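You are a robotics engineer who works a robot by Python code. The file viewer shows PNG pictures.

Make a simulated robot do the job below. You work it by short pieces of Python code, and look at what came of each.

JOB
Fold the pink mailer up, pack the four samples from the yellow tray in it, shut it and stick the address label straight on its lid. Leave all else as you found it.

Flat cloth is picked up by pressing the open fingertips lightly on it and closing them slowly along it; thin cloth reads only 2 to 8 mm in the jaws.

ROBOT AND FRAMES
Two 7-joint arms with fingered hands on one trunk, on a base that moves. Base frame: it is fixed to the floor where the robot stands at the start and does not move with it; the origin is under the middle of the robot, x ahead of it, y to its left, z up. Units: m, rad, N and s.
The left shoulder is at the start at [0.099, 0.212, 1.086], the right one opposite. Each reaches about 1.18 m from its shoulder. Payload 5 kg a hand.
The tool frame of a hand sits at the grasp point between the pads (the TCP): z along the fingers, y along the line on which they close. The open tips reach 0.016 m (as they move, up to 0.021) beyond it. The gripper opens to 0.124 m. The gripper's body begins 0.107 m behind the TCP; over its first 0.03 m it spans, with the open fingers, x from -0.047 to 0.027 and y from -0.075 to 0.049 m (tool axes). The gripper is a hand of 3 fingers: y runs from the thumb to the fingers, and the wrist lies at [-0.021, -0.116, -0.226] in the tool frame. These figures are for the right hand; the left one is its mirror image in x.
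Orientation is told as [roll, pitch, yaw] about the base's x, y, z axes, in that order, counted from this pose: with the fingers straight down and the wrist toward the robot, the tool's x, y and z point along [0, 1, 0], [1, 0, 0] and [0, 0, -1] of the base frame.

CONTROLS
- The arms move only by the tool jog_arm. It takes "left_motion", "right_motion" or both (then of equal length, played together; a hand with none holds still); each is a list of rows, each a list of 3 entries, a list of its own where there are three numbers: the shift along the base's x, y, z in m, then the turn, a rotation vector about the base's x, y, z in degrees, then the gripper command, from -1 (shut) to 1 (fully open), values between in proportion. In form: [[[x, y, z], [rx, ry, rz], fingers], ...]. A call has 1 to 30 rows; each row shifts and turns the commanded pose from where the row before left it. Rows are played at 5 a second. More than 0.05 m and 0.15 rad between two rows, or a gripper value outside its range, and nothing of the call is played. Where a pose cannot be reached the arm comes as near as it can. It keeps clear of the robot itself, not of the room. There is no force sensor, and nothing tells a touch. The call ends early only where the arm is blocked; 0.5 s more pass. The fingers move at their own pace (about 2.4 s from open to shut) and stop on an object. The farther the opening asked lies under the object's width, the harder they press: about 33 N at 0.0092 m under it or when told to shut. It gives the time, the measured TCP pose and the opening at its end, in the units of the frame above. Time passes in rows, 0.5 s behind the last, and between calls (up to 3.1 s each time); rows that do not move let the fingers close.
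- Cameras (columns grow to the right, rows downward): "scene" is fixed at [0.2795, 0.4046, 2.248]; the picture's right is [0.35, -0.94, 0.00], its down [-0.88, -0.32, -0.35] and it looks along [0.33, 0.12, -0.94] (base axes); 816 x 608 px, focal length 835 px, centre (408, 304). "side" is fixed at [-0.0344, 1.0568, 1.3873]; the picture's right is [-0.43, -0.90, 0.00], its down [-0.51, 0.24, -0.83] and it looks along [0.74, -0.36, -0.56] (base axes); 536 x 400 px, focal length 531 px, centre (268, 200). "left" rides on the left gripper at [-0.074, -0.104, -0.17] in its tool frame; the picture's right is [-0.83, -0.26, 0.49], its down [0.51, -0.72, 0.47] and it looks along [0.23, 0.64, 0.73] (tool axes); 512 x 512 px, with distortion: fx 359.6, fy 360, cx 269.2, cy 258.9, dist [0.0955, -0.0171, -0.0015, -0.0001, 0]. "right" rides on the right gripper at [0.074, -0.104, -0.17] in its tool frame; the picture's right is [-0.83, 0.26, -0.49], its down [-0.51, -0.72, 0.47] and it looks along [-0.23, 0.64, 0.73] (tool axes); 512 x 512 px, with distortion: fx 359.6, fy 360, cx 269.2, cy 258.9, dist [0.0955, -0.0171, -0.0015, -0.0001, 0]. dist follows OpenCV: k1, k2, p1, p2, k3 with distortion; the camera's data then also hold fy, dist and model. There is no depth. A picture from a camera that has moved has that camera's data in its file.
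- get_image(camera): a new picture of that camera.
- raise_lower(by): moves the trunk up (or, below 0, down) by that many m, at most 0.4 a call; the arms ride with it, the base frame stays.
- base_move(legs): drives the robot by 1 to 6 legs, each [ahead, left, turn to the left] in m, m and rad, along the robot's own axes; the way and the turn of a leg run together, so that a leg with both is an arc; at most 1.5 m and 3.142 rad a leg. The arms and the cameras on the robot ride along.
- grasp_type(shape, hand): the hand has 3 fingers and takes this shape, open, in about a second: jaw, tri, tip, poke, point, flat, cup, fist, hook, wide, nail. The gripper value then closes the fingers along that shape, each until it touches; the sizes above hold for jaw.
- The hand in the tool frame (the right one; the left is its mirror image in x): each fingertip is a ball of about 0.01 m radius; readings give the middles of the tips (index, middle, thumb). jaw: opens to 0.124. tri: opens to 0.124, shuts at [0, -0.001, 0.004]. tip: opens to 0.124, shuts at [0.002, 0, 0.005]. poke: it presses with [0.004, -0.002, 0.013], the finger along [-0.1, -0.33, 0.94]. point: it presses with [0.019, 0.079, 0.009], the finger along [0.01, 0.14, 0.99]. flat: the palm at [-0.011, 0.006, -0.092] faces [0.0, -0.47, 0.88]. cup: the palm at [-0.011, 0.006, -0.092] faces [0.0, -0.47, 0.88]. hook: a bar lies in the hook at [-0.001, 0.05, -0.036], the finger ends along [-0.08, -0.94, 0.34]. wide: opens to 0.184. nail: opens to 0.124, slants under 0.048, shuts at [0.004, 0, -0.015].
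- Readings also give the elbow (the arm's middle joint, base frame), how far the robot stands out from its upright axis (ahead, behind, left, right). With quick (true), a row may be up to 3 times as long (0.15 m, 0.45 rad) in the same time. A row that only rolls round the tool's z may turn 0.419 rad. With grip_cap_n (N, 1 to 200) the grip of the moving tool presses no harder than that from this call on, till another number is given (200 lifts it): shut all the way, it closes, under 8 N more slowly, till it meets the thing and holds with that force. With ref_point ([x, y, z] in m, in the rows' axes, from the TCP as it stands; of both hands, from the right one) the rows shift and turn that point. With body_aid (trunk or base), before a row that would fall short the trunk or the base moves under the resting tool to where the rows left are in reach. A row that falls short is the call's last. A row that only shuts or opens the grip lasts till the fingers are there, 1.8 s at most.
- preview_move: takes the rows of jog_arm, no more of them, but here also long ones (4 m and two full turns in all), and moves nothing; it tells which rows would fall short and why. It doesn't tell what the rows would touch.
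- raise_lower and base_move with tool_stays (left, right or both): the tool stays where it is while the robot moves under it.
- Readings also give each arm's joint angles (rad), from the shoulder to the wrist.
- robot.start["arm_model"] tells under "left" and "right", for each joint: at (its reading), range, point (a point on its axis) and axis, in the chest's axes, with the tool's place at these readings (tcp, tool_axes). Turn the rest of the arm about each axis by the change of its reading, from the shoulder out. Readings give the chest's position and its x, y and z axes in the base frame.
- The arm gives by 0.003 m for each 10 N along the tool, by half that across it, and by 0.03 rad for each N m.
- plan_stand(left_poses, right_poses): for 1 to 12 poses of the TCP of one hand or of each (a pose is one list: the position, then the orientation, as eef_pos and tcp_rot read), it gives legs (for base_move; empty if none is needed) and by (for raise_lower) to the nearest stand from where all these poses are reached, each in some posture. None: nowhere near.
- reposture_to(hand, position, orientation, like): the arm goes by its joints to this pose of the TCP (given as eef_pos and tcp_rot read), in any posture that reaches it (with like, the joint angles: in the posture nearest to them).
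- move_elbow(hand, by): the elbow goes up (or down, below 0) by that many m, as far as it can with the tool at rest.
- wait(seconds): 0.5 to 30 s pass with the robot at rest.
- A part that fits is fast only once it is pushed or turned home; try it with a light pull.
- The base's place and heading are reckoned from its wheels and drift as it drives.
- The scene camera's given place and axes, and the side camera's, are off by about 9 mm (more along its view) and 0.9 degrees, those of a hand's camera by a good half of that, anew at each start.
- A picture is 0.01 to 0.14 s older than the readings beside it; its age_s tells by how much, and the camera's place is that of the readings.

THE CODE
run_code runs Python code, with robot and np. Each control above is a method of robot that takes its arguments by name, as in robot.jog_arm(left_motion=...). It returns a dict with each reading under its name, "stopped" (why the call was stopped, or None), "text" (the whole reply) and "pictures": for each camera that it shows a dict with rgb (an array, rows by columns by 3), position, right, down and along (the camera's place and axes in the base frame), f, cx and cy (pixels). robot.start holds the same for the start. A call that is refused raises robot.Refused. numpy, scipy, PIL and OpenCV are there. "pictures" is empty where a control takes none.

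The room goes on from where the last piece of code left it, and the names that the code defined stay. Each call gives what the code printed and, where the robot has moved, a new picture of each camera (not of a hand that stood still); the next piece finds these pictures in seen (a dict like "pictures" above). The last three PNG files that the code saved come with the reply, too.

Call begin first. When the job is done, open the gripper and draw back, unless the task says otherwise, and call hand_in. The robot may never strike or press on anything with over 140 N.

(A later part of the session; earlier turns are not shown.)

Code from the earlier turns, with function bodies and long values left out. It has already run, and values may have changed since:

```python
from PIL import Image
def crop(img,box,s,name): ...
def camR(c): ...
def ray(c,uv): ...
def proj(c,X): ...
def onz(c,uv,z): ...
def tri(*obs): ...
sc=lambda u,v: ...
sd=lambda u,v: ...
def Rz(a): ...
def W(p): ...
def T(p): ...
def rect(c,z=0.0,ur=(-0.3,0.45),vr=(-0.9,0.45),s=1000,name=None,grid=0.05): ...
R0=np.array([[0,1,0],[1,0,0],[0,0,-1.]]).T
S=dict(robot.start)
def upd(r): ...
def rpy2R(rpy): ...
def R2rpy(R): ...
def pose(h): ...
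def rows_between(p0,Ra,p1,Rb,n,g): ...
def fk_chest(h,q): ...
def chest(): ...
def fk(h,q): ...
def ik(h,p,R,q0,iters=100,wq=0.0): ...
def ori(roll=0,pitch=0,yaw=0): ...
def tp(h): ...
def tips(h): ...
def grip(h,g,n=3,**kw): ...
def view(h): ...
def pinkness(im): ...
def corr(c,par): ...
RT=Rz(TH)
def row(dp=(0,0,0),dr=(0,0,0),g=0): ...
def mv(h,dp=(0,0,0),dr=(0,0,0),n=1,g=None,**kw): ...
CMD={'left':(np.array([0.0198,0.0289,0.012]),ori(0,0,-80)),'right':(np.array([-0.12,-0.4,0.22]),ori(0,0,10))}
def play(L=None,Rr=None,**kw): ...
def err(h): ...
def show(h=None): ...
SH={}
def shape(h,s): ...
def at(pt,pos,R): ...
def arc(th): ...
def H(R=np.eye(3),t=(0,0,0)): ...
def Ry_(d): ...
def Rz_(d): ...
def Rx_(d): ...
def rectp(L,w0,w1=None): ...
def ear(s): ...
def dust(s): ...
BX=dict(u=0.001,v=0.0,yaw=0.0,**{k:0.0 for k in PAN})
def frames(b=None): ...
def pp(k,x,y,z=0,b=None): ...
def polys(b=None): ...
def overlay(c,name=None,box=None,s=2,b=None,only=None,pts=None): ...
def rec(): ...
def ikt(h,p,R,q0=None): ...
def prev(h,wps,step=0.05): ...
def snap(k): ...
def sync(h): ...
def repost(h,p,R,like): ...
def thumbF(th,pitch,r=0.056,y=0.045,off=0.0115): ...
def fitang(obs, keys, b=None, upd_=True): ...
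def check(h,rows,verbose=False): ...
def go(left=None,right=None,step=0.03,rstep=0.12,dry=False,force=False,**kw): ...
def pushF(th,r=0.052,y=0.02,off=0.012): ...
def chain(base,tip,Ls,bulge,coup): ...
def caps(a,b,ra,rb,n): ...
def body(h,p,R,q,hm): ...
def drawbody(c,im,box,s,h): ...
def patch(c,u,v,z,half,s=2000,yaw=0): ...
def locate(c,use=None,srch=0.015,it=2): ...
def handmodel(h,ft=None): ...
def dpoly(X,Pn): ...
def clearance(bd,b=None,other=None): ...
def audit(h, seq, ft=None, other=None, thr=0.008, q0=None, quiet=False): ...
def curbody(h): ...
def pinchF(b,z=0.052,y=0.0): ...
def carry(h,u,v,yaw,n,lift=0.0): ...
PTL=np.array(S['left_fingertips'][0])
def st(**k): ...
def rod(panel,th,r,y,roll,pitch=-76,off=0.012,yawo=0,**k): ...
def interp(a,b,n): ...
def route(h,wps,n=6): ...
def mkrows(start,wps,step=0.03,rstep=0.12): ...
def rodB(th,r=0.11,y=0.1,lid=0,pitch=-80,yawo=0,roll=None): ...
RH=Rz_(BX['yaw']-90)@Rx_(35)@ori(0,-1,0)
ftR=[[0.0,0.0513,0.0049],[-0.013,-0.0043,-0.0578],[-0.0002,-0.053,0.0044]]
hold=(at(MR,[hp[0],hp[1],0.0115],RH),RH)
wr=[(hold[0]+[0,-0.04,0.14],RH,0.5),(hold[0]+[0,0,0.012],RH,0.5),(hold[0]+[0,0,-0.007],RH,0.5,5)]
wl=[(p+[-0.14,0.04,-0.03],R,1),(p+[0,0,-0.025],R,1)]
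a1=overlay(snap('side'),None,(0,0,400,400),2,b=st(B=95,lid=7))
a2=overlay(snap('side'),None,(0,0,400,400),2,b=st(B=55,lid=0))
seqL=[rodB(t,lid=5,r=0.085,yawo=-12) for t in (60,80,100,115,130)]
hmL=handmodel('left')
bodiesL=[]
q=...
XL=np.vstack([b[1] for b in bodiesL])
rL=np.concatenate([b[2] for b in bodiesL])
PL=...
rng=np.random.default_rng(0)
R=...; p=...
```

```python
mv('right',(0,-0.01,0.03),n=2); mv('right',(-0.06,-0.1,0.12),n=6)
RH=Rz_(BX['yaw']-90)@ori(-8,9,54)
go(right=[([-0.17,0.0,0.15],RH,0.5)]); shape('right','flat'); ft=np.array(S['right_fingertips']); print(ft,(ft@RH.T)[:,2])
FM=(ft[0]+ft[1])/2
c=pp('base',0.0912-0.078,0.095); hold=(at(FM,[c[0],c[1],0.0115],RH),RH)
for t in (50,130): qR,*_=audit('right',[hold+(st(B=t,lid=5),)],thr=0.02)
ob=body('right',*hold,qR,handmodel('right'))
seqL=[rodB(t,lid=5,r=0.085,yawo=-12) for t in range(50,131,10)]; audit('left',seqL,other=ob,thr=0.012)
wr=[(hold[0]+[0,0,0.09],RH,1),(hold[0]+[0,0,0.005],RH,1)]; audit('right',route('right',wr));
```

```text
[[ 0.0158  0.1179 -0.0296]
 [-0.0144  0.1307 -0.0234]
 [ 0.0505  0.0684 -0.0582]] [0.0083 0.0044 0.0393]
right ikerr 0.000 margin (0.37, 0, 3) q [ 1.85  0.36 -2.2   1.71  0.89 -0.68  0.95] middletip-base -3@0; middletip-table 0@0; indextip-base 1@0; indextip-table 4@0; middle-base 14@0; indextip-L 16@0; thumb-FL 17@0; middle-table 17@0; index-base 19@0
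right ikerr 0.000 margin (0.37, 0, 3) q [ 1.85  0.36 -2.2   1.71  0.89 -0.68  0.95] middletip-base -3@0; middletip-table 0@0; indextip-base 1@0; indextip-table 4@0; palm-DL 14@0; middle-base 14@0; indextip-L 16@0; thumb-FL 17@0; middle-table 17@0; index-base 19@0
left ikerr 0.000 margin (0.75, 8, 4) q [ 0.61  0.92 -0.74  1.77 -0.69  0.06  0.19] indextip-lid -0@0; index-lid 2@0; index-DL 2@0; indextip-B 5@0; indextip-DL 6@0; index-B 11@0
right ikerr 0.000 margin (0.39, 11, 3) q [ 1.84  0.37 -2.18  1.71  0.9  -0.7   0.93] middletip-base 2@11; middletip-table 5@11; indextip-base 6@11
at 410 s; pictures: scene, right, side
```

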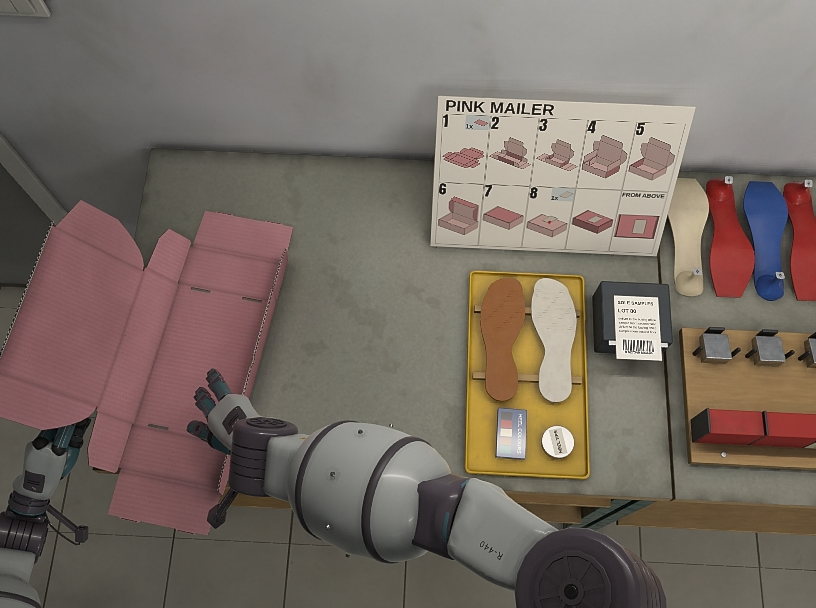

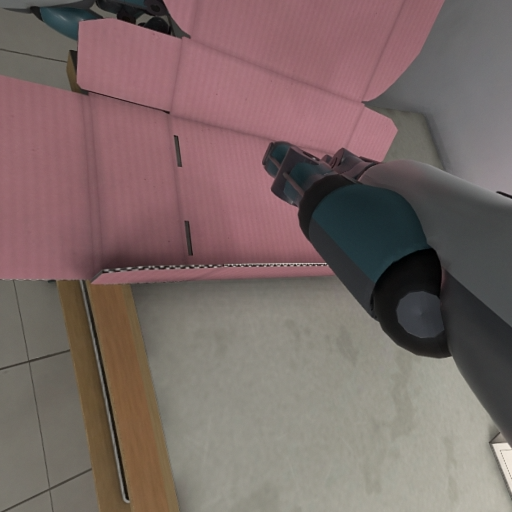

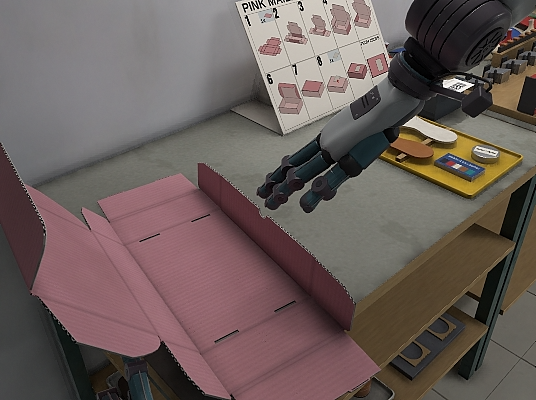

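```python
go(right=wr+[(hold[0]+[0,0,-0.012],RH,1,5)]); show('right')
if np.linalg.norm(err('right')[1])<2.4: mv('right',(0,0,-0.004)); show('right')
print(tips('right'))
go(left=[rodB(45,lid=-3,r=0.088,yawo=-10)[:2]+(1,2)]+[rodB(t,lid=min(5,(t-55)*0.2),r=0.085,yawo=-12)[:2]+(1,1) for t in range(50,111,5)]); show()
locate(snap('scene'),['base','L','R','Li','Ri'])
overlay(snap('side'),'a.png',(0,0,400,400),2.4,b=st(B=110,lid=5));
```

```text
right [-0.1808  0.0758 -0.0032] rpy [-8.1  7.  45.1] err [0.6 0.4 3.7] [ 1.3 -1.4 -0.2] w 0.119 flat q [ 1.8   0.39 -2.16  1.71  0.82 -0.7   0.97] elb [-0.35 -0.33  0.48]
right [-0.1819  0.0774 -0.0044] rpy [-8.1  6.4 45. ] err [-0.5  1.9  6.5] [ 1.8 -1.9 -0.4] w 0.0002 flat q [ 1.79  0.39 -2.15  1.71  0.79 -0.69  0.99] elb [-0.35 -0.33  0.48]
[[-0.1104  0.1768  0.01  ]
 [-0.0774  0.1648  0.0093]
 [-0.1709  0.1726  0.0377]]
left [-0.0902  0.3083  0.0779] rpy [ 74.4 -19.6 -87.8] err [-1.1  1.8  1.1] [ 0.  -0.1  0.5] w 0.0 point q [ 0.44  0.77 -0.44  1.65 -0.53  0.31  0.16] elb [-0.72  0.57  0.18]
right [-0.1786  0.0785 -0.0041] rpy [-8.3  6.  44.9] err [2.8 3.  6.8] [ 1.9 -2.3 -0.4] w 0.119 flat q [ 1.79  0.39 -2.15  1.71  0.78 -0.7   1.  ] elb [-0.35 -0.33  0.48]
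box [-0.0032  0.1419 81.3698] 6 0.37
at 417 s; pictures: scene, right, left, side, a.png
```

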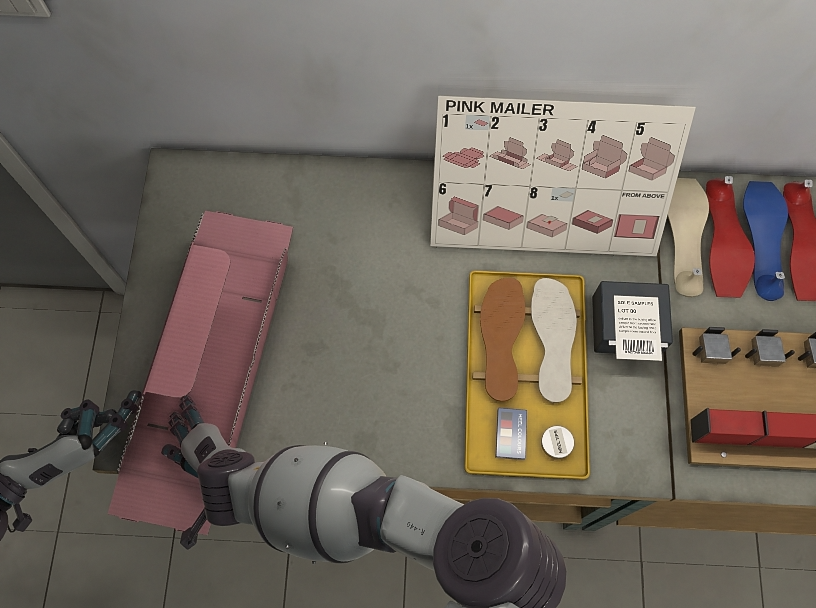

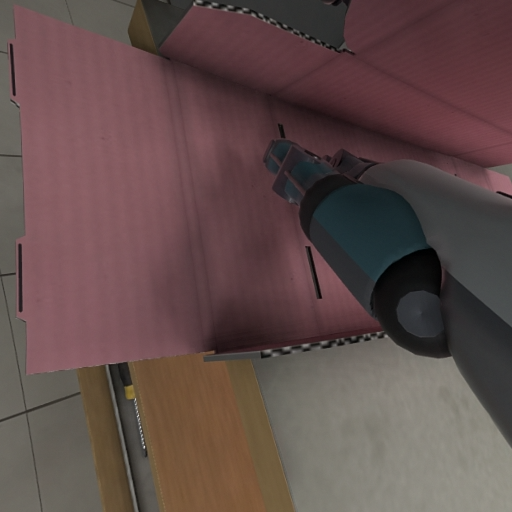

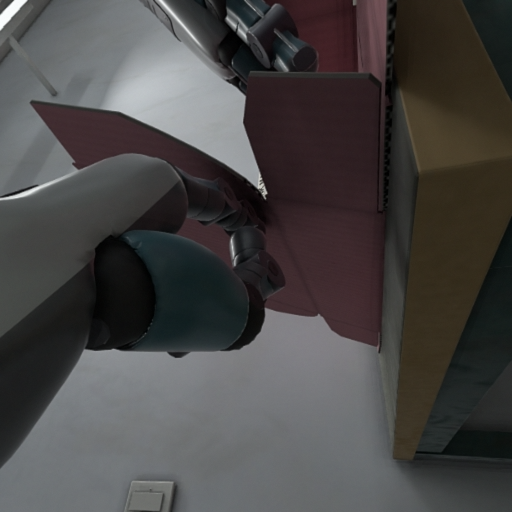

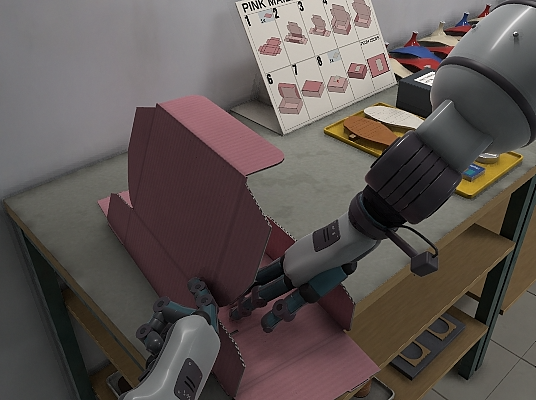

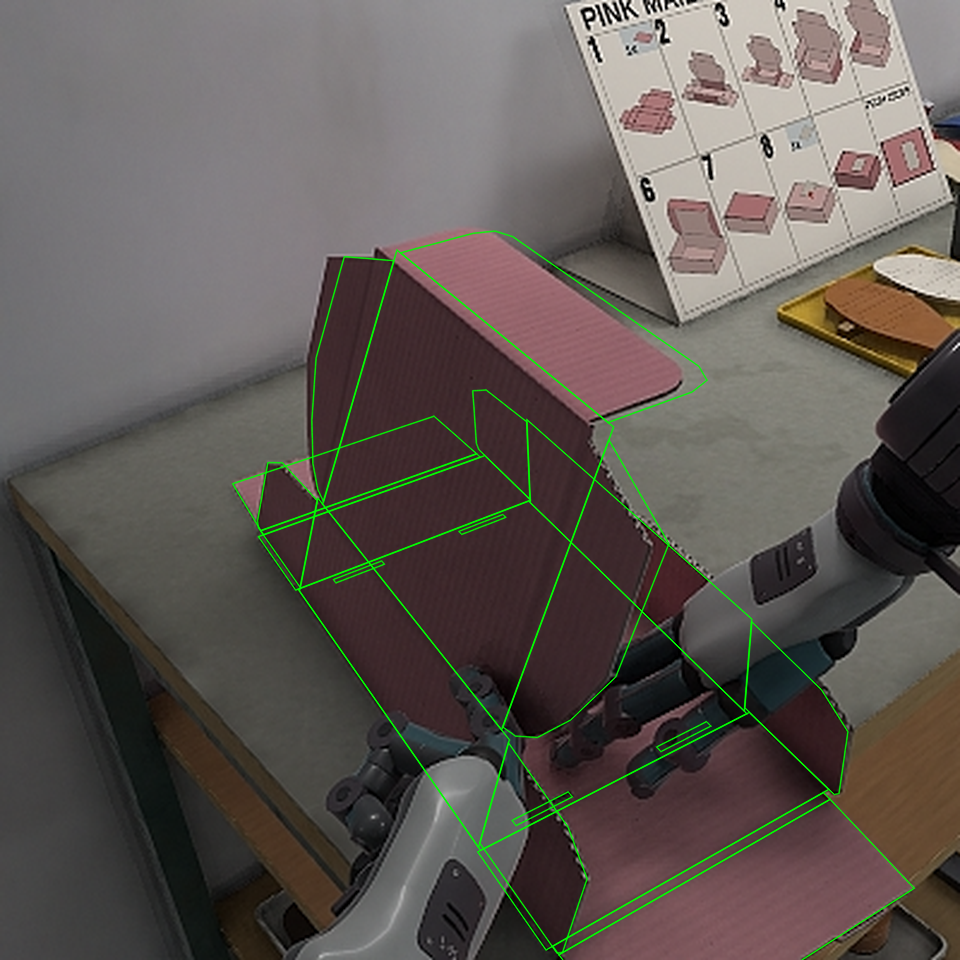

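```python
go(left=[rodB(t,lid=1,r=0.085,yawo=-12)[:2]+(1,1) for t in range(114,132,4)]); show()
a1=overlay(snap('side'),None,(0,0,400,400),2,b=st(B=130,lid=1))
go(left=[rodB(t,lid=0,r=0.085,yawo=-12)[:2]+(1,1) for t in range(125,64,-6)]); upd(robot.wait(seconds=1.5))
locate(snap('scene'),['base','L','R','Li','Ri']); BX.update(B=88,lid=0)
a2=overlay(snap('side'),None,(0,0,400,400),2); Image.fromarray(np.hstack([a1,a2])).save('a.png')
```

```text
left [-0.0923  0.2813  0.0895] rpy [ 77.5  -3.3 -88.5] err [0.7 1.5 1.2] [-0.4 -0.1  0.3] w 0.0 point q [ 0.6   0.92 -0.73  1.76 -0.67  0.06  0.18] elb [-0.69  0.61  0.23]
right [-0.1786  0.0784 -0.004 ] rpy [-8.3  6.  45. ] err [2.8 2.9 6.9] [ 1.9 -2.3 -0.3] w 0.119 flat q [ 1.79  0.39 -2.15  1.71  0.78 -0.7   1.  ] elb [-0.35 -0.33  0.48]
box [-0.0034  0.1417 81.3553] 8 0.53
at 423 s; pictures: scene, left, side, a.png
```

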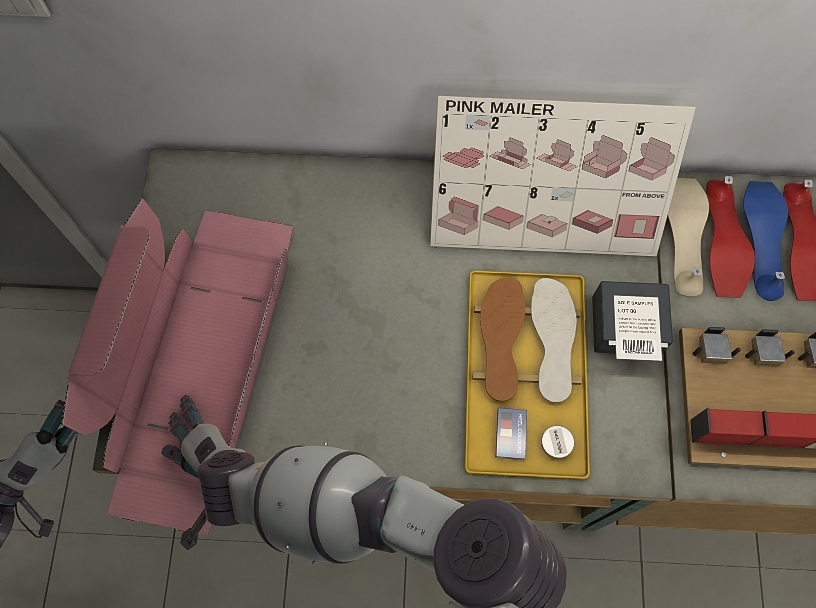

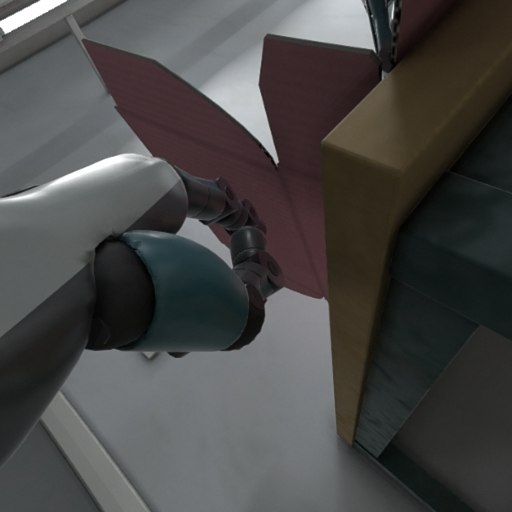

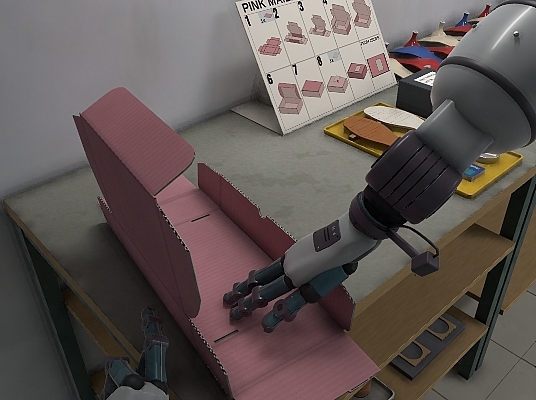

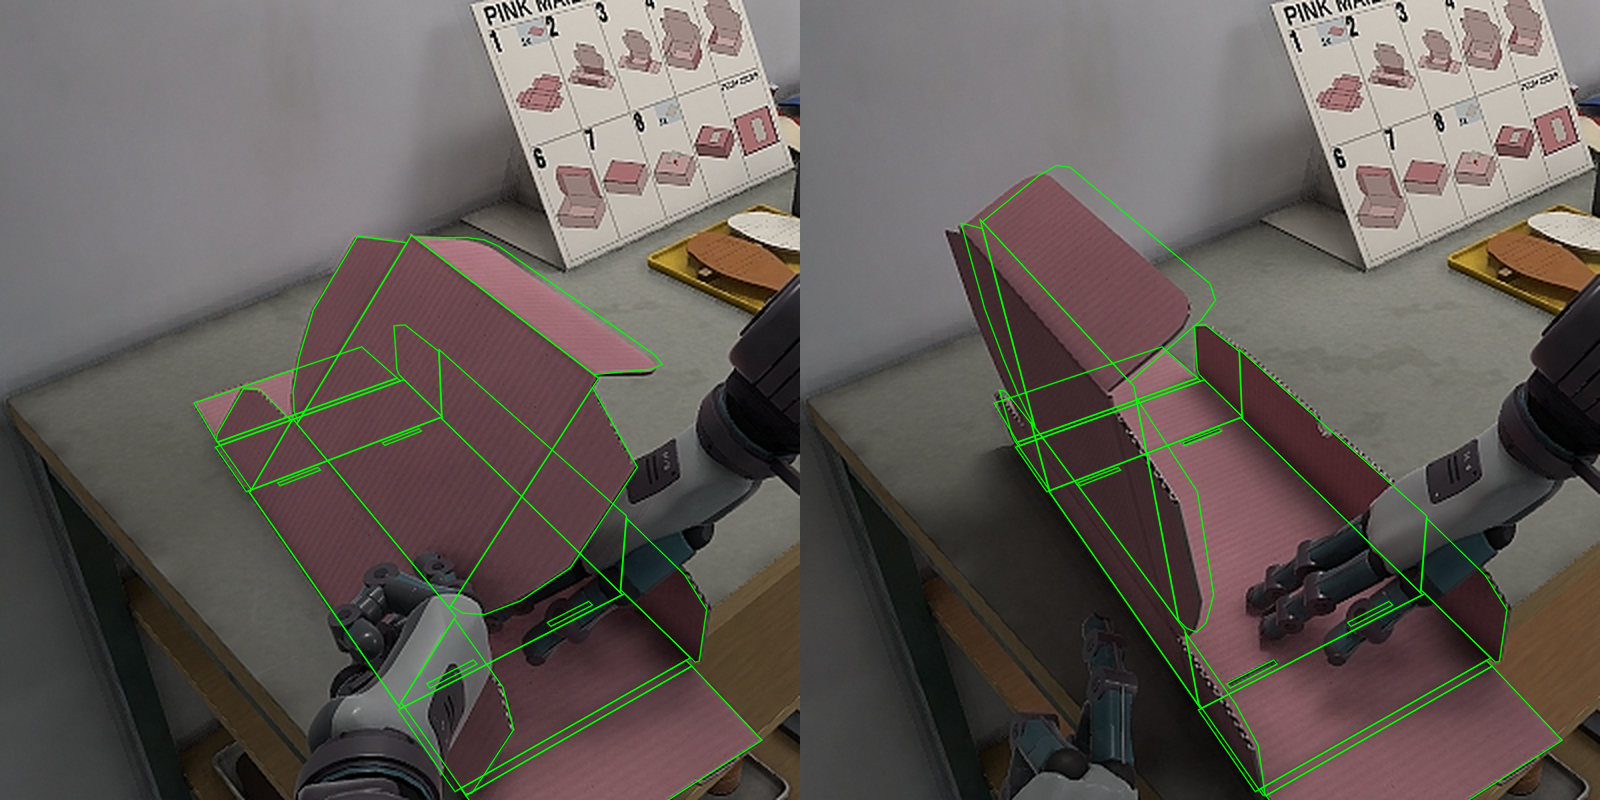

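```python
go(left=[rodB(t,lid=1,r=0.085,yawo=-12)[:2]+(1,1) for t in list(range(76,125,6))+[128,131,134,136]]); show('left'); upd(robot.wait(seconds=1))
go(left=[rodB(t,lid=0,r=0.085,yawo=-12)[:2]+(1,1) for t in range(130,64,-6)])
mv('right',(0,0,0.02),n=4); mv('right',(-0.02,-0.03,0.1),n=5); mv('left',(-0.06,0.06,0.0),n=3); upd(robot.wait(seconds=3))
locate(snap('scene'),['base','L','R','Li','Ri']); BX.update(B=90,lid=-2,F=88)
cS=snap('side'); cR=snap('right'); cC=snap('scene')
overlay(cS,'a.png',(50,60,400,400),3.4); overlay(cR,'b.png',s=2);
```

```text
left [-0.0938  0.2728  0.0918] rpy [ 78.5   2.  -88.7] err [0.7 2.  1.8] [-0.2 -0.3  0.1] w 0.0 point q [ 0.7   0.96 -0.88  1.79 -0.71 -0.03  0.19] elb [-0.67  0.62  0.26]
box [-0.0045  0.1413 81.6189] 8 0.26
at 437 s; pictures: scene, right, left, side, a.png, b.png
```

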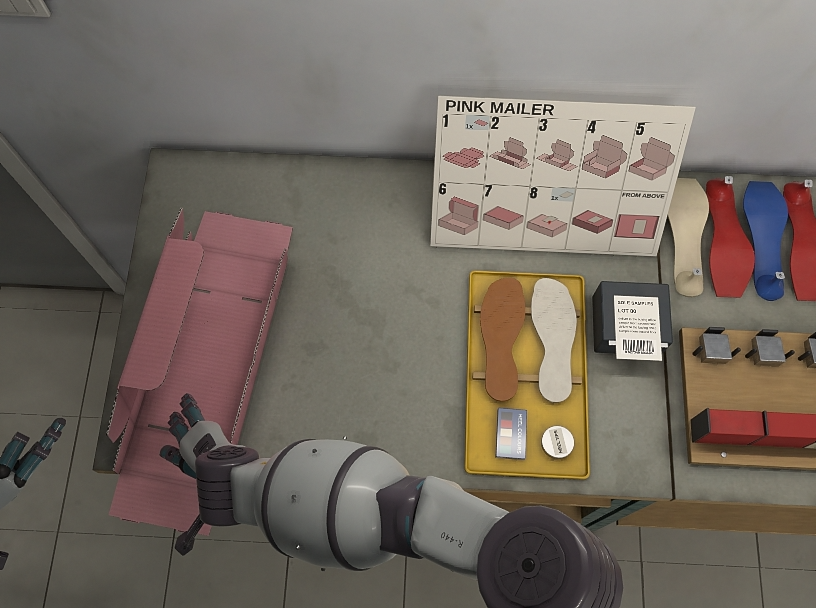

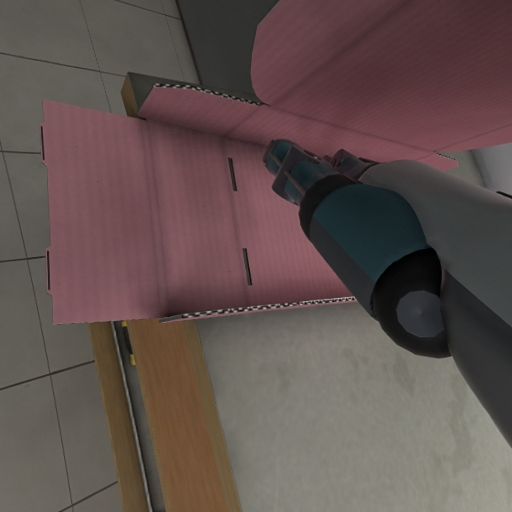

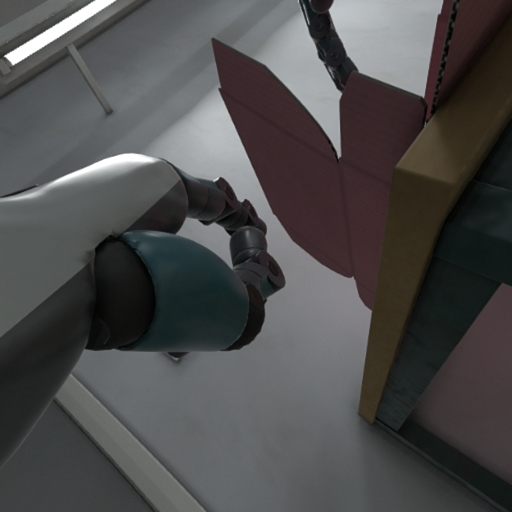

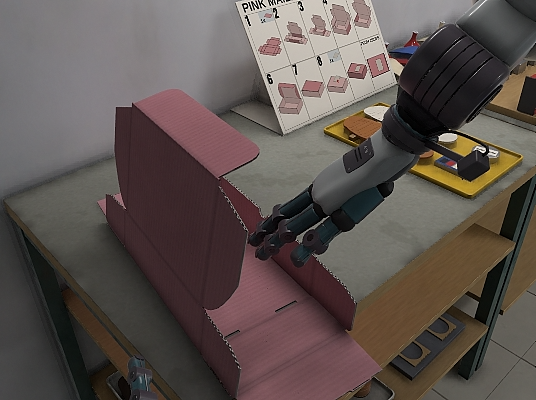

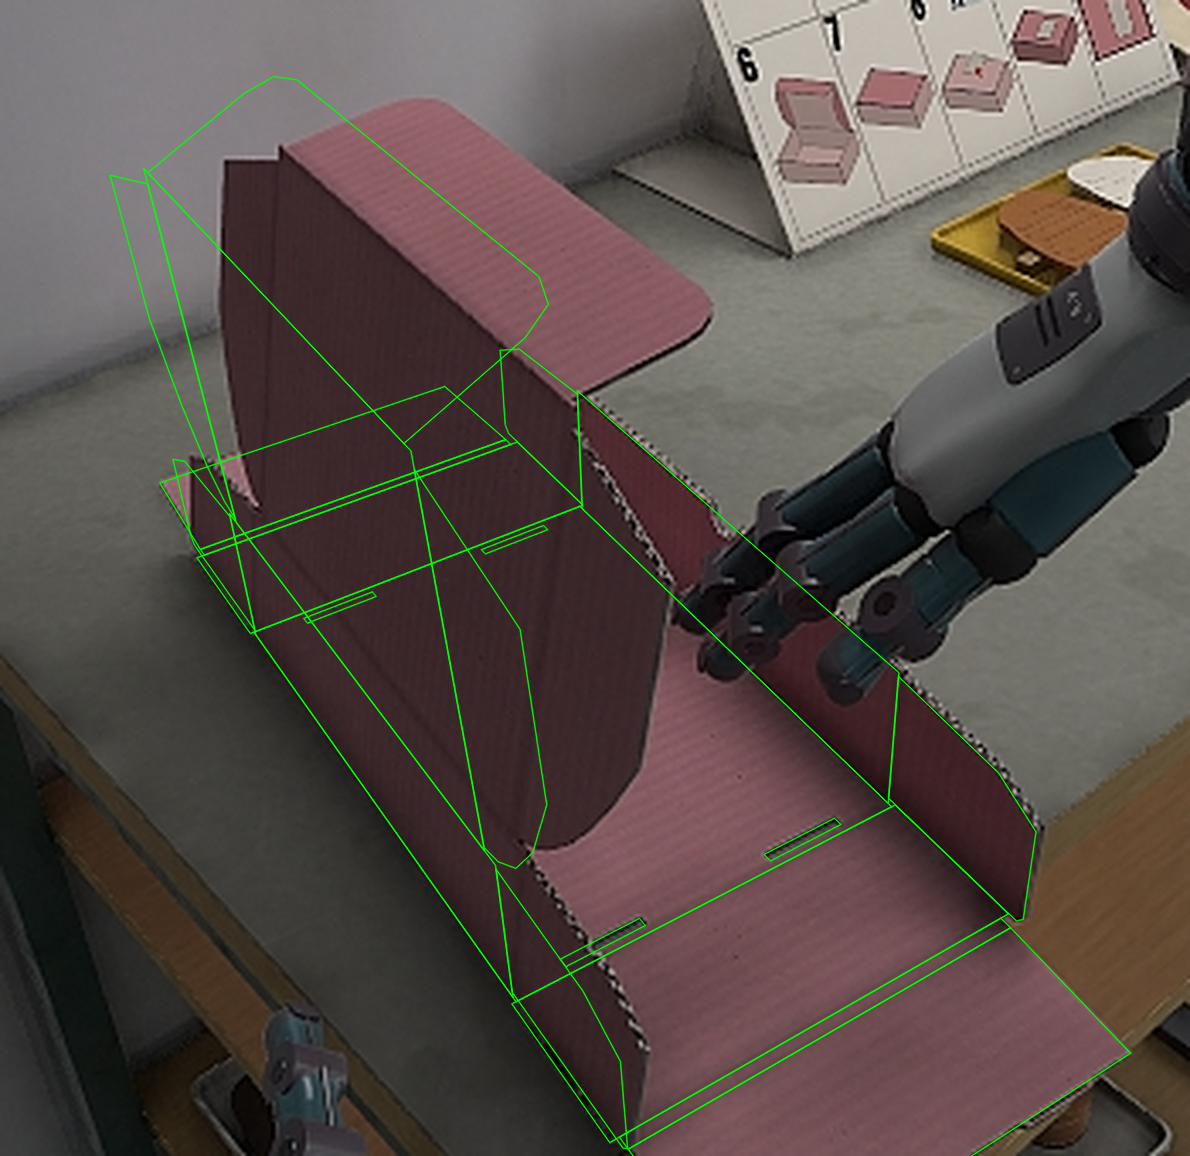

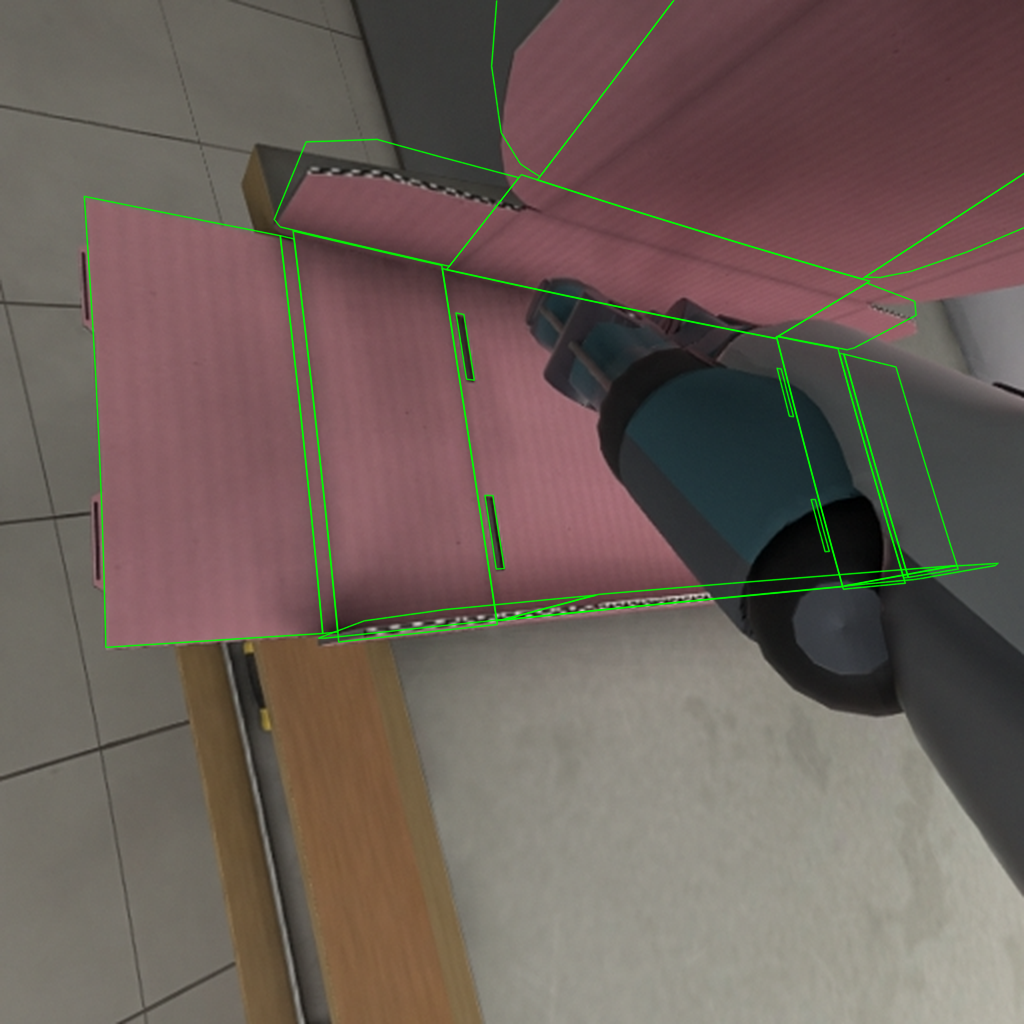

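```python
sd2=lambda x,y:(50+x/3.4-0.5,60+y/3.4-0.5)
fitang([(cS,sd2(280,147),'lid',(0.179,-0.124)),(cS,sd2(577,402),'lid',(0.179,0.124)),(cS,sd2(526,846),'B',(0.073,0.1325)),(cS,sd2(648,1049),'BL',(0.0865,-0.055)),(cS,sd2(1043,828),'FL',(0.0865,0.055)),(cS,sd2(583,392),'F',(0.073,0.1325))],['B','lid','F'])
def pokeDL(th,lid=0,r=0.19,y=0.165,off=0.012,o=(0,-70,25)):
    b=st(B=th,lid=lid); R=Rz_(BX['yaw']-90)@Rz_(o[2])@Rx_(o[0])@Ry_(o[1])@R0
    return at(PTL,pp('lid',r-0.073,y,off,b),R),R,b
qR,*_=audit('right',[hold+(None,)],quiet=True); ob=body('right',*hold,qR,handmodel('right'))
for o in ((0,-70,25),(0,-70,5),(0,-80,5),(-20,-70,0),(-40,-70,0),(20,-70,10)):
    print(o); audit('left',[pokeDL(BX['B'],o=o,off=0.025)]+[pokeDL(t,o=o) for t in (100,85,70,60)],other=ob,thr=0.012)
```

```text
{'B': np.float64(100.7634), 'lid': np.float64(1.4921), 'F': np.float64(85.0121)} [ 0.5 -0.6 -0.3  1.4  0.9  1.7 -0.4 -0.1 -0.4  0.3  0.2 -0.9]
(0, -70, 25)
left ikerr 0.000 margin (0.0, 0, 2) q [ 0.12 -0.15  0.24  1.88 -0.09  0.17 -0.02] indextip-DL 0@1; index-DL 5@1
(0, -70, 5)
left ikerr 0.000 margin (0.46, 0, 2) q [ 0.09  0.29  0.08  1.83 -0.03  0.22  0.34] index-DL -3@1; indextip-DL -1@1; thumbtip-DL 11@4
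(0, -80, 5)
left ikerr 0.000 margin (0.43, 0, 2) q [ 0.15  0.23  0.09  1.68 -0.01  0.48  0.28] index-DL -2@1; indextip-DL -0@1; thumbtip-DL 5@4
(-20, -70, 0)
left ikerr 0.000 margin (0.44, 0, 2) q [0.09 0.28 0.05 1.82 0.12 0.21 0.54] index-DL -6@1; indextip-DL -3@1
(-40, -70, 0)
left ikerr 0.000 margin (0.3, 0, 2) q [0.08 0.16 0.08 1.86 0.25 0.11 0.64] index-DL -7@1; indextip-DL -3@1
(20, -70, 10)
left ikerr 0.000 margin (0.48, 0, 2) q [ 0.08  0.31  0.1   1.87 -0.18  0.18  0.16] indextip-DL 0@1; index-DL 1@1; thumbtip-DL 11@4
at 437 s; pictures: none, as the robot has not moved
```

```python
oo=(10,-72,12); nb=Rz_(BX['yaw'])@np.array([0,1,0])
go(right=[(hold[0]+[0,0,0.05],RH,1),(hold[0]+[0,0,0.005],RH,1),(hold[0]+[0,0,-0.01],RH,1,4)])
p,R,_=pokeDL(BX['B'],o=oo,off=0.025); p0,R0_=CMD['left']
wl=[(p0+nb*0.1,R0_,1),(p+nb*0.1+[0,0.04,0],R,1),(p+nb*0.08,R,1),(p,R,1)]
_,w,_,_=audit('left',route('left',wl),other=curbody('right'),thr=0.012)
assert all(v[0]>0.004 for v in w.values())
go(left=wl); show('left')
def backto(th):
    go(left=[pokeDL(t,o=oo)[:2]+(1,1) for t in np.linspace(98,th,9)]); upd(robot.wait(seconds=1)); a=overlay(snap('side'),None,(0,0,400,400),2,b=st(B=th,lid=0))
    go(left=[pokeDL(t,o=oo)[:2]+(1,1) for t in np.linspace(th+5,103,8)]); upd(robot.wait(seconds=2)); return a
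a1=backto(66)
cS=snap('side'); a2=overlay(cS,None,(0,0,400,400),2,b=st(B=90,lid=0)); Image.fromarray(np.hstack([a1,a2])).save('a.png')
```

```text
left ikerr 0.000 margin (0.37, 23, 2) q [ 0.05 -0.03  0.01  1.95 -0.2   0.17 -0.01] indextip-DL 10@22; index-DL 11@23
left [-0.1901  0.2271  0.1152] rpy [ 30.2 -69.6 -25.1] err [-0.9  1.4  1.1] [ 0.1 -0.1 -0.1] w 0.0 point q [ 0.04 -0.01 -0.    1.94 -0.09  0.18 -0.1 ] elb [-0.88  0.23  0.05]
at 451 s; pictures: scene, right, left, side, a.png
```

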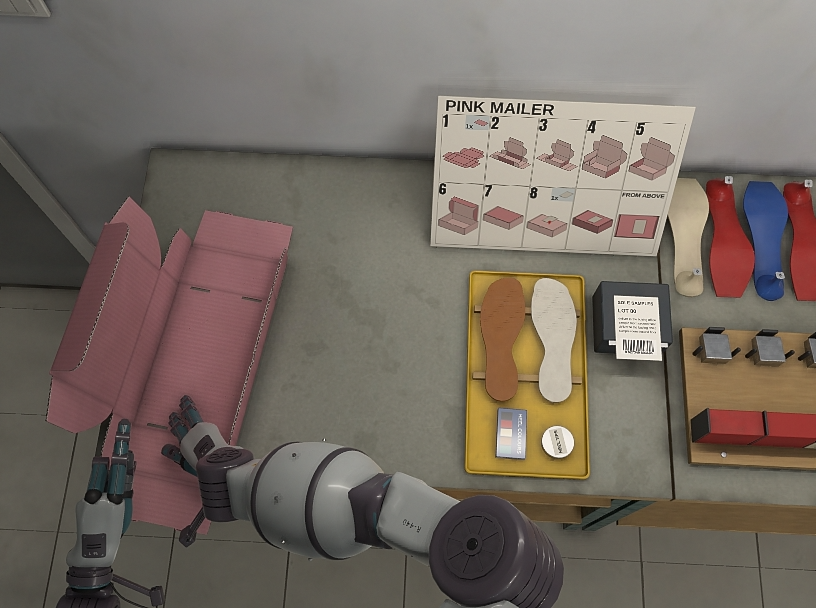

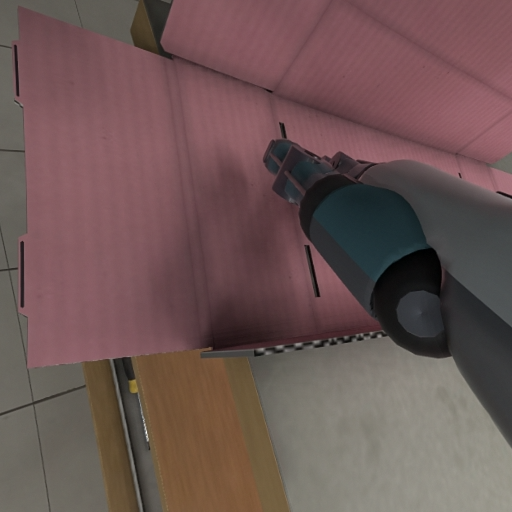

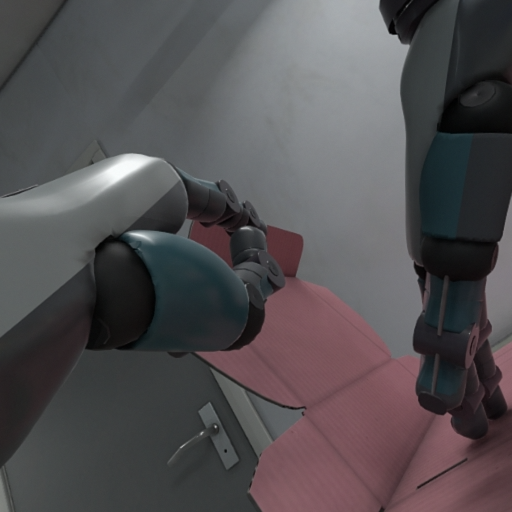

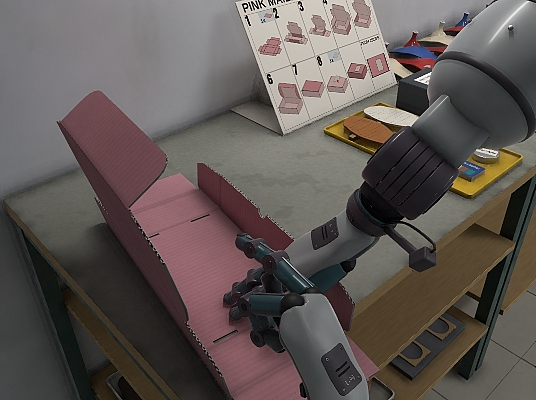

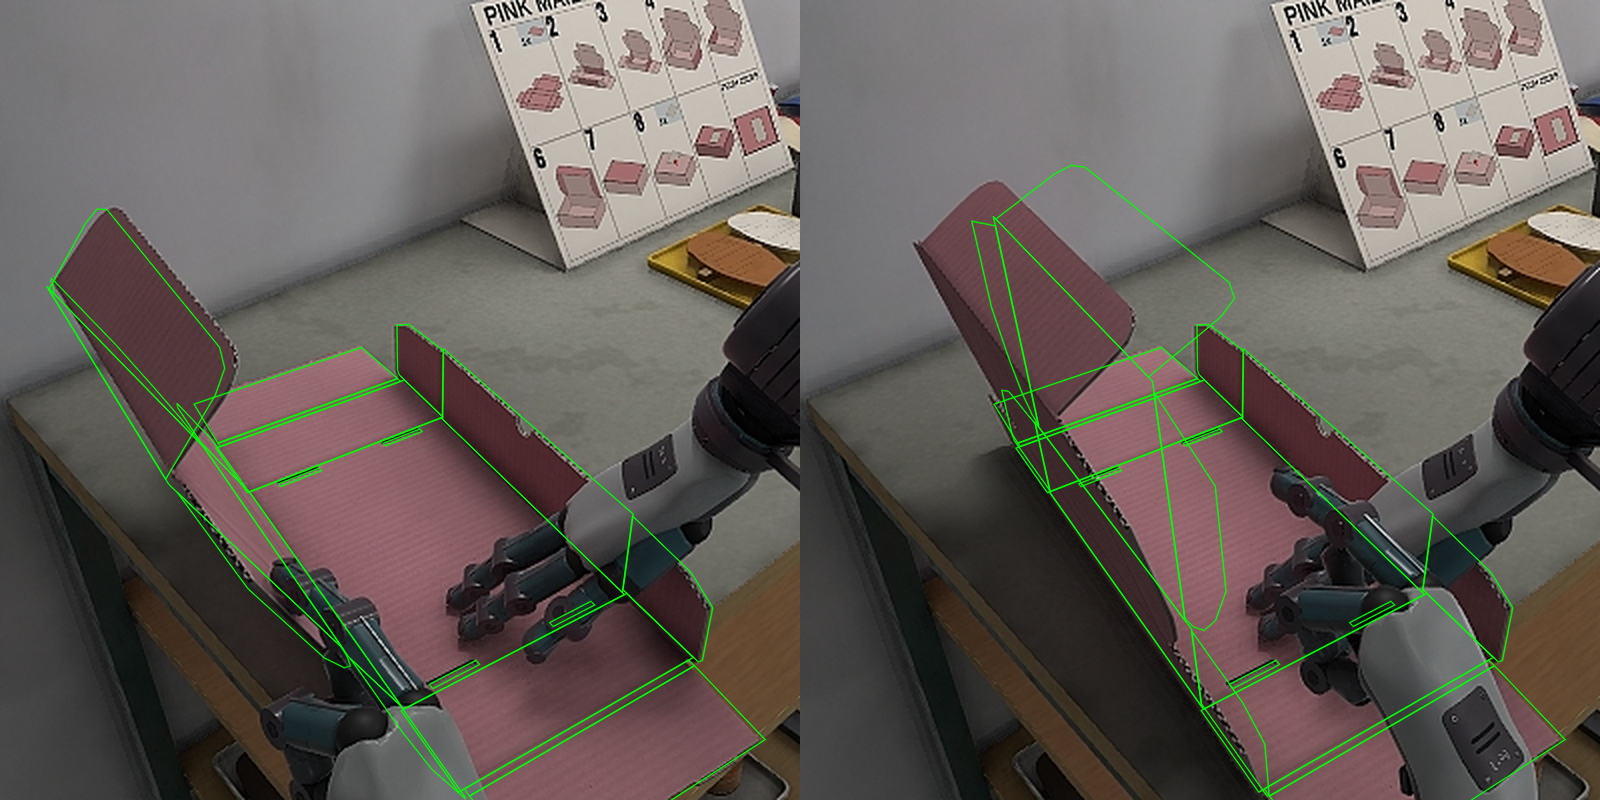

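```python
sd3=lambda x,y:((x-800)/2-0.5,y/2-0.5)
fitang([(cS,sd3(921,247),'lid',(0.179,-0.124)),(cS,sd3(1057,417),'lid',(0.179,0.124)),(cS,sd3(1171,645),'B',(0.073,0.1325))],['B','lid'])
oo2=(20,-72,-18)
p,R,_=pokeDL(BX['B'],lid=BX['lid'],o=oo2,off=-0.028); p0,R0_=CMD['left']
wl=[(p0+nb*0.08,R0_,1),(p+nb*0.08,R,1),(p,R,1)]
_,w,_,_=audit('left',route('left',wl),other=curbody('right'),thr=0.012)
assert all(v[0]>0.004 for v in w.values())
go(left=wl)
def fwdto(th):
    go(left=[pokeDL(t,o=oo2,off=-0.012)[:2]+(1,1) for t in np.linspace(80,th,8)]); a=overlay(snap('side'),None,(0,0,400,400),2,b=st(B=th,lid=0))
    go(left=[pokeDL(t,o=oo2,off=-0.012)[:2]+(1,1) for t in np.linspace(th-2,76,14)]); upd(robot.wait(seconds=2)); return a
a1=fwdto(102)
cS=snap('side'); a2=overlay(cS,None,(0,0,400,400),2,b=st(B=90,lid=0)); Image.fromarray(np.hstack([a1,a2])).save('a.png')
```

```text
{'B': np.float64(77.6607), 'lid': np.float64(0.6425)} [-1.  -1.7  1.8  3.  -1.  -1.6]
left ikerr 0.000 margin (0.39, 0, 2) q [ 0.25  0.77 -0.23  1.63  0.04  0.58  0.38]
at 461 s; pictures: scene, left, side, a.png
```

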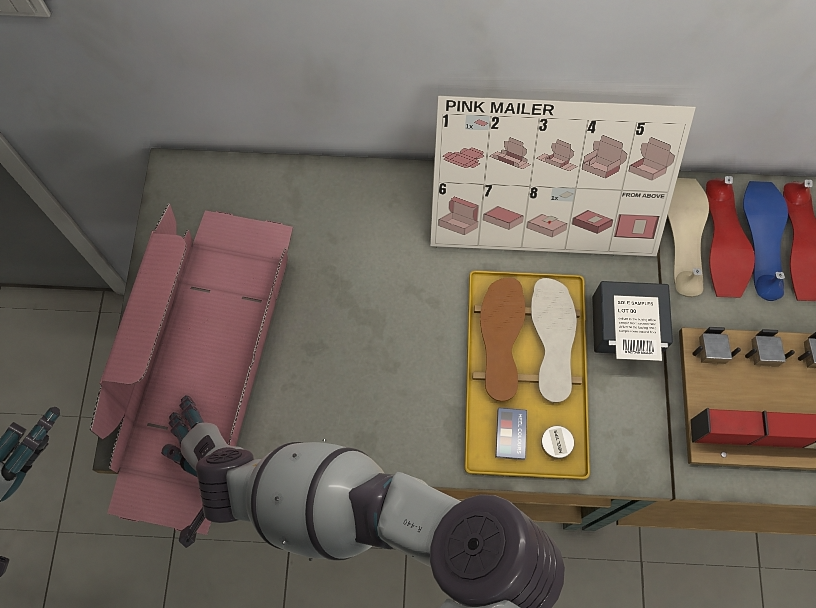

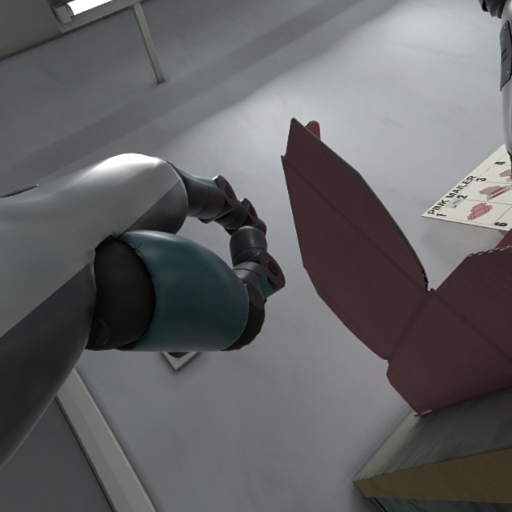

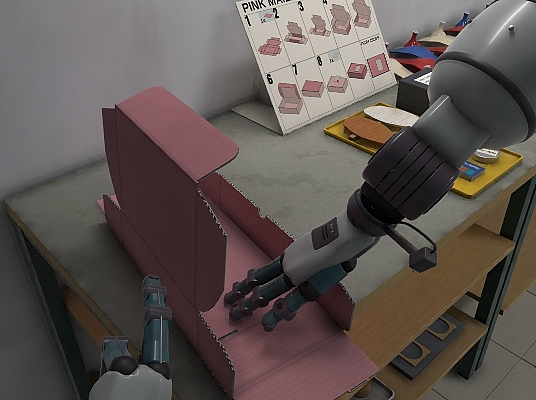

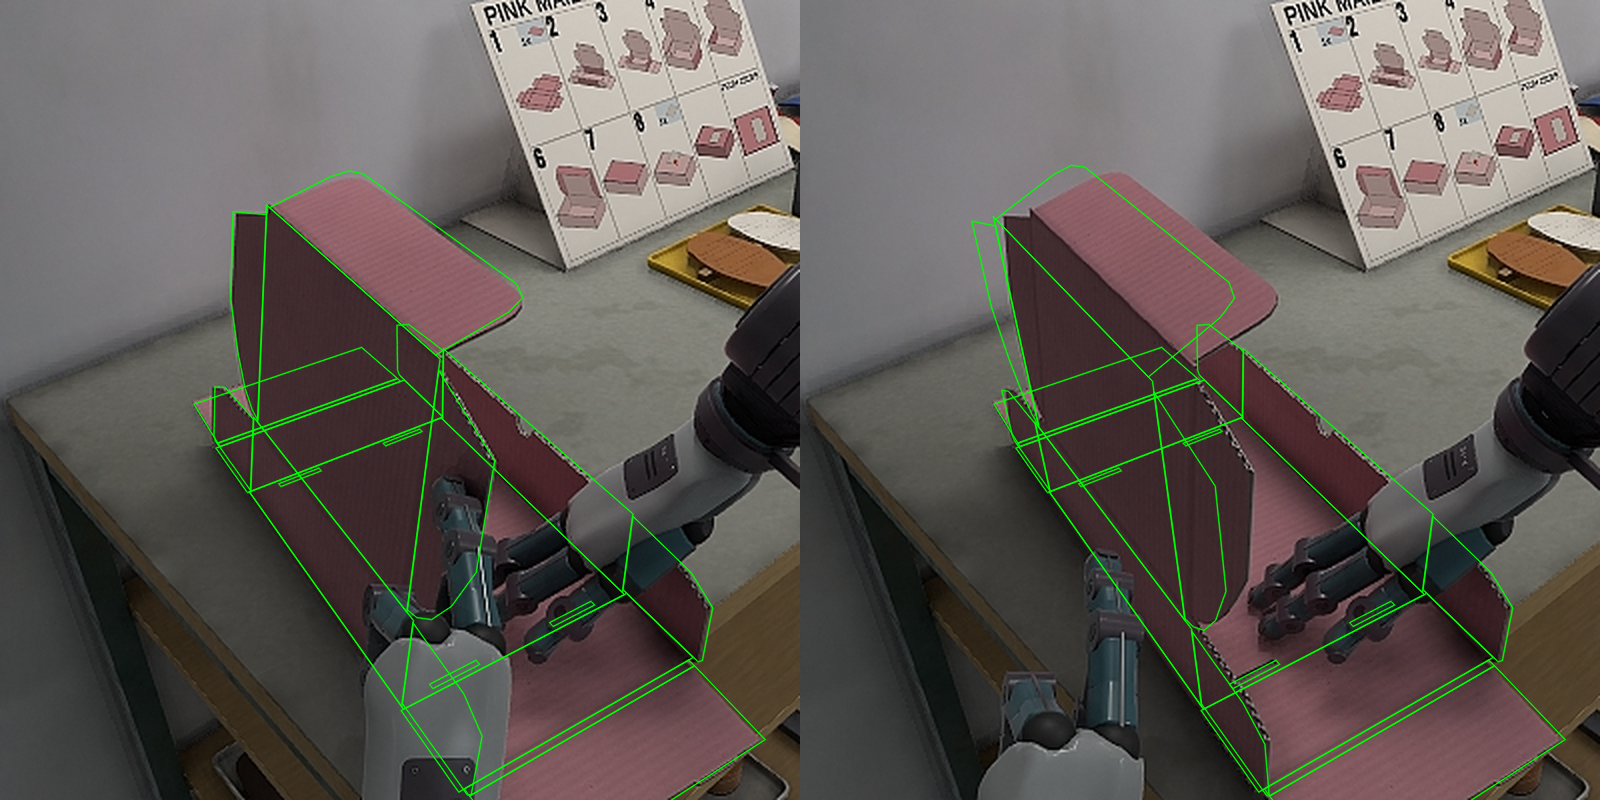

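```python
BX.update(B=96,lid=0.5,tuck=67)
p,R,_=pokeDL(96,o=oo,off=0.028); p0,R0_=CMD['left']
wl=[(p0+nb*0.08,R0_,1),(p+nb*0.08,R,1),(p,R,1)]
_,w,_,_=audit('left',route('left',wl),other=curbody('right'),thr=0.012)
assert all(v[0]>0.004 for v in w.values())
go(left=wl); go(left=[pokeDL(t,o=oo)[:2]+(1,1) for t in np.linspace(98,85.5,14)]); go(left=[pokeDL(t,o=oo)[:2]+(1,1) for t in np.linspace(86,96,8)])
BX.update(B=88,lid=-1); cS=snap('side'); overlay(cS,'a.png',(50,60,400,400),3)
mv('left',nb*0.1,n=4)
mv('right',(0,0,0.02),n=4); mv('right',(0,-0.02,0.1),n=4); mv('right',(0.02,-0.15,0.0),n=5)
# plan: left index holds the base, right flat hand pushes the front wall
FM=np.array(S['right_fingertips'][1])
def pushF(th,r=0.055,y=-0.05,off=0.012,yaw=-25):
    b=st(F=th); R=Rz_(BX['yaw']+yaw)@ori(0,-10+max(0,th-100)*0.4,0); return at(FM,pp('F',r,y,-off,b),R),R,b
seqR=[pushF(t) for t in (85,100,120,138)]; qR,*_=audit('right',seqR); ob=body('right',*seqR[-1][:2],qR,handmodel('right'))
for d,y,o in ((0.085,0.06,(0,-15,0)),(0.075,0.06,(0,-15,8)),(0.08,0.07,(8,-10,5)),(0.07,0.07,(12,-10,5))):
    R=Rz_(BX['yaw']-90)@ori(*o); c=pp('base',0.0912-d,y); print(d,y,o); audit('left',[(at(PTL,[c[0],c[1],0.0115],R),R,st(F=138))],other=ob,thr=0.02)
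```

```text
left ikerr 0.000 margin (0.39, 16, 2) q [ 0.05 -0.01  0.02  1.95 -0.19  0.16  0.01] 
right ikerr 0.000 margin (0.17, 3, 3) q [ 2.    0.47 -2.4   1.65  1.52 -0.27  0.25] indextip-F -3@0; middletip-F 1@3
0.085 0.06 (0, -15, 0)
left ikerr 0.000 margin (0.51, 0, 2) q [ 0.39  0.11 -0.13  1.84  0.13 -1.04  0.  ] indextip-base -1@0; indextip-table 2@0; thumb-L 8@0; thumb-base 8@0; thumb-table 11@0; thumbtip-base 16@0; thumbtip-table 18@0; thumbtip-L 19@0; index-base 20@0
0.075 0.06 (0, -15, 8)
left ikerr 0.000 margin (0.32, 0, 2) q [ 0.36 -0.08 -0.02  1.85 -0.06 -1.04 -0.03] indextip-base -1@0; indextip-table 2@0; thumb-L 8@0; thumb-base 8@0; thumb-table 11@0; thumbtip-base 16@0; thumbtip-table 18@0; thumbtip-L 19@0; index-base 20@0
0.08 0.07 (8, -10, 5)
left ikerr 0.000 margin (0.27, 0, 2) q [ 0.39 -0.13 -0.03  1.87 -0.19 -1.17 -0.11] indextip-base -1@0; indextip-table 2@0; thumb-L 14@0; thumb-base 15@0; thumb-table 17@0; index-OTHER 39@0
0.07 0.07 (12, -10, 5)
left ikerr 0.000 margin (0.24, 0, 2) q [ 0.39 -0.16 -0.02  1.87 -0.27 -1.15 -0.16] indextip-base -1@0; indextip-table 2@0; thumb-L 14@0; thumb-base 15@0; thumb-table 16@0; thumbtip-base 20@0
at 474 s; pictures: scene, right, left, side, a.png
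```

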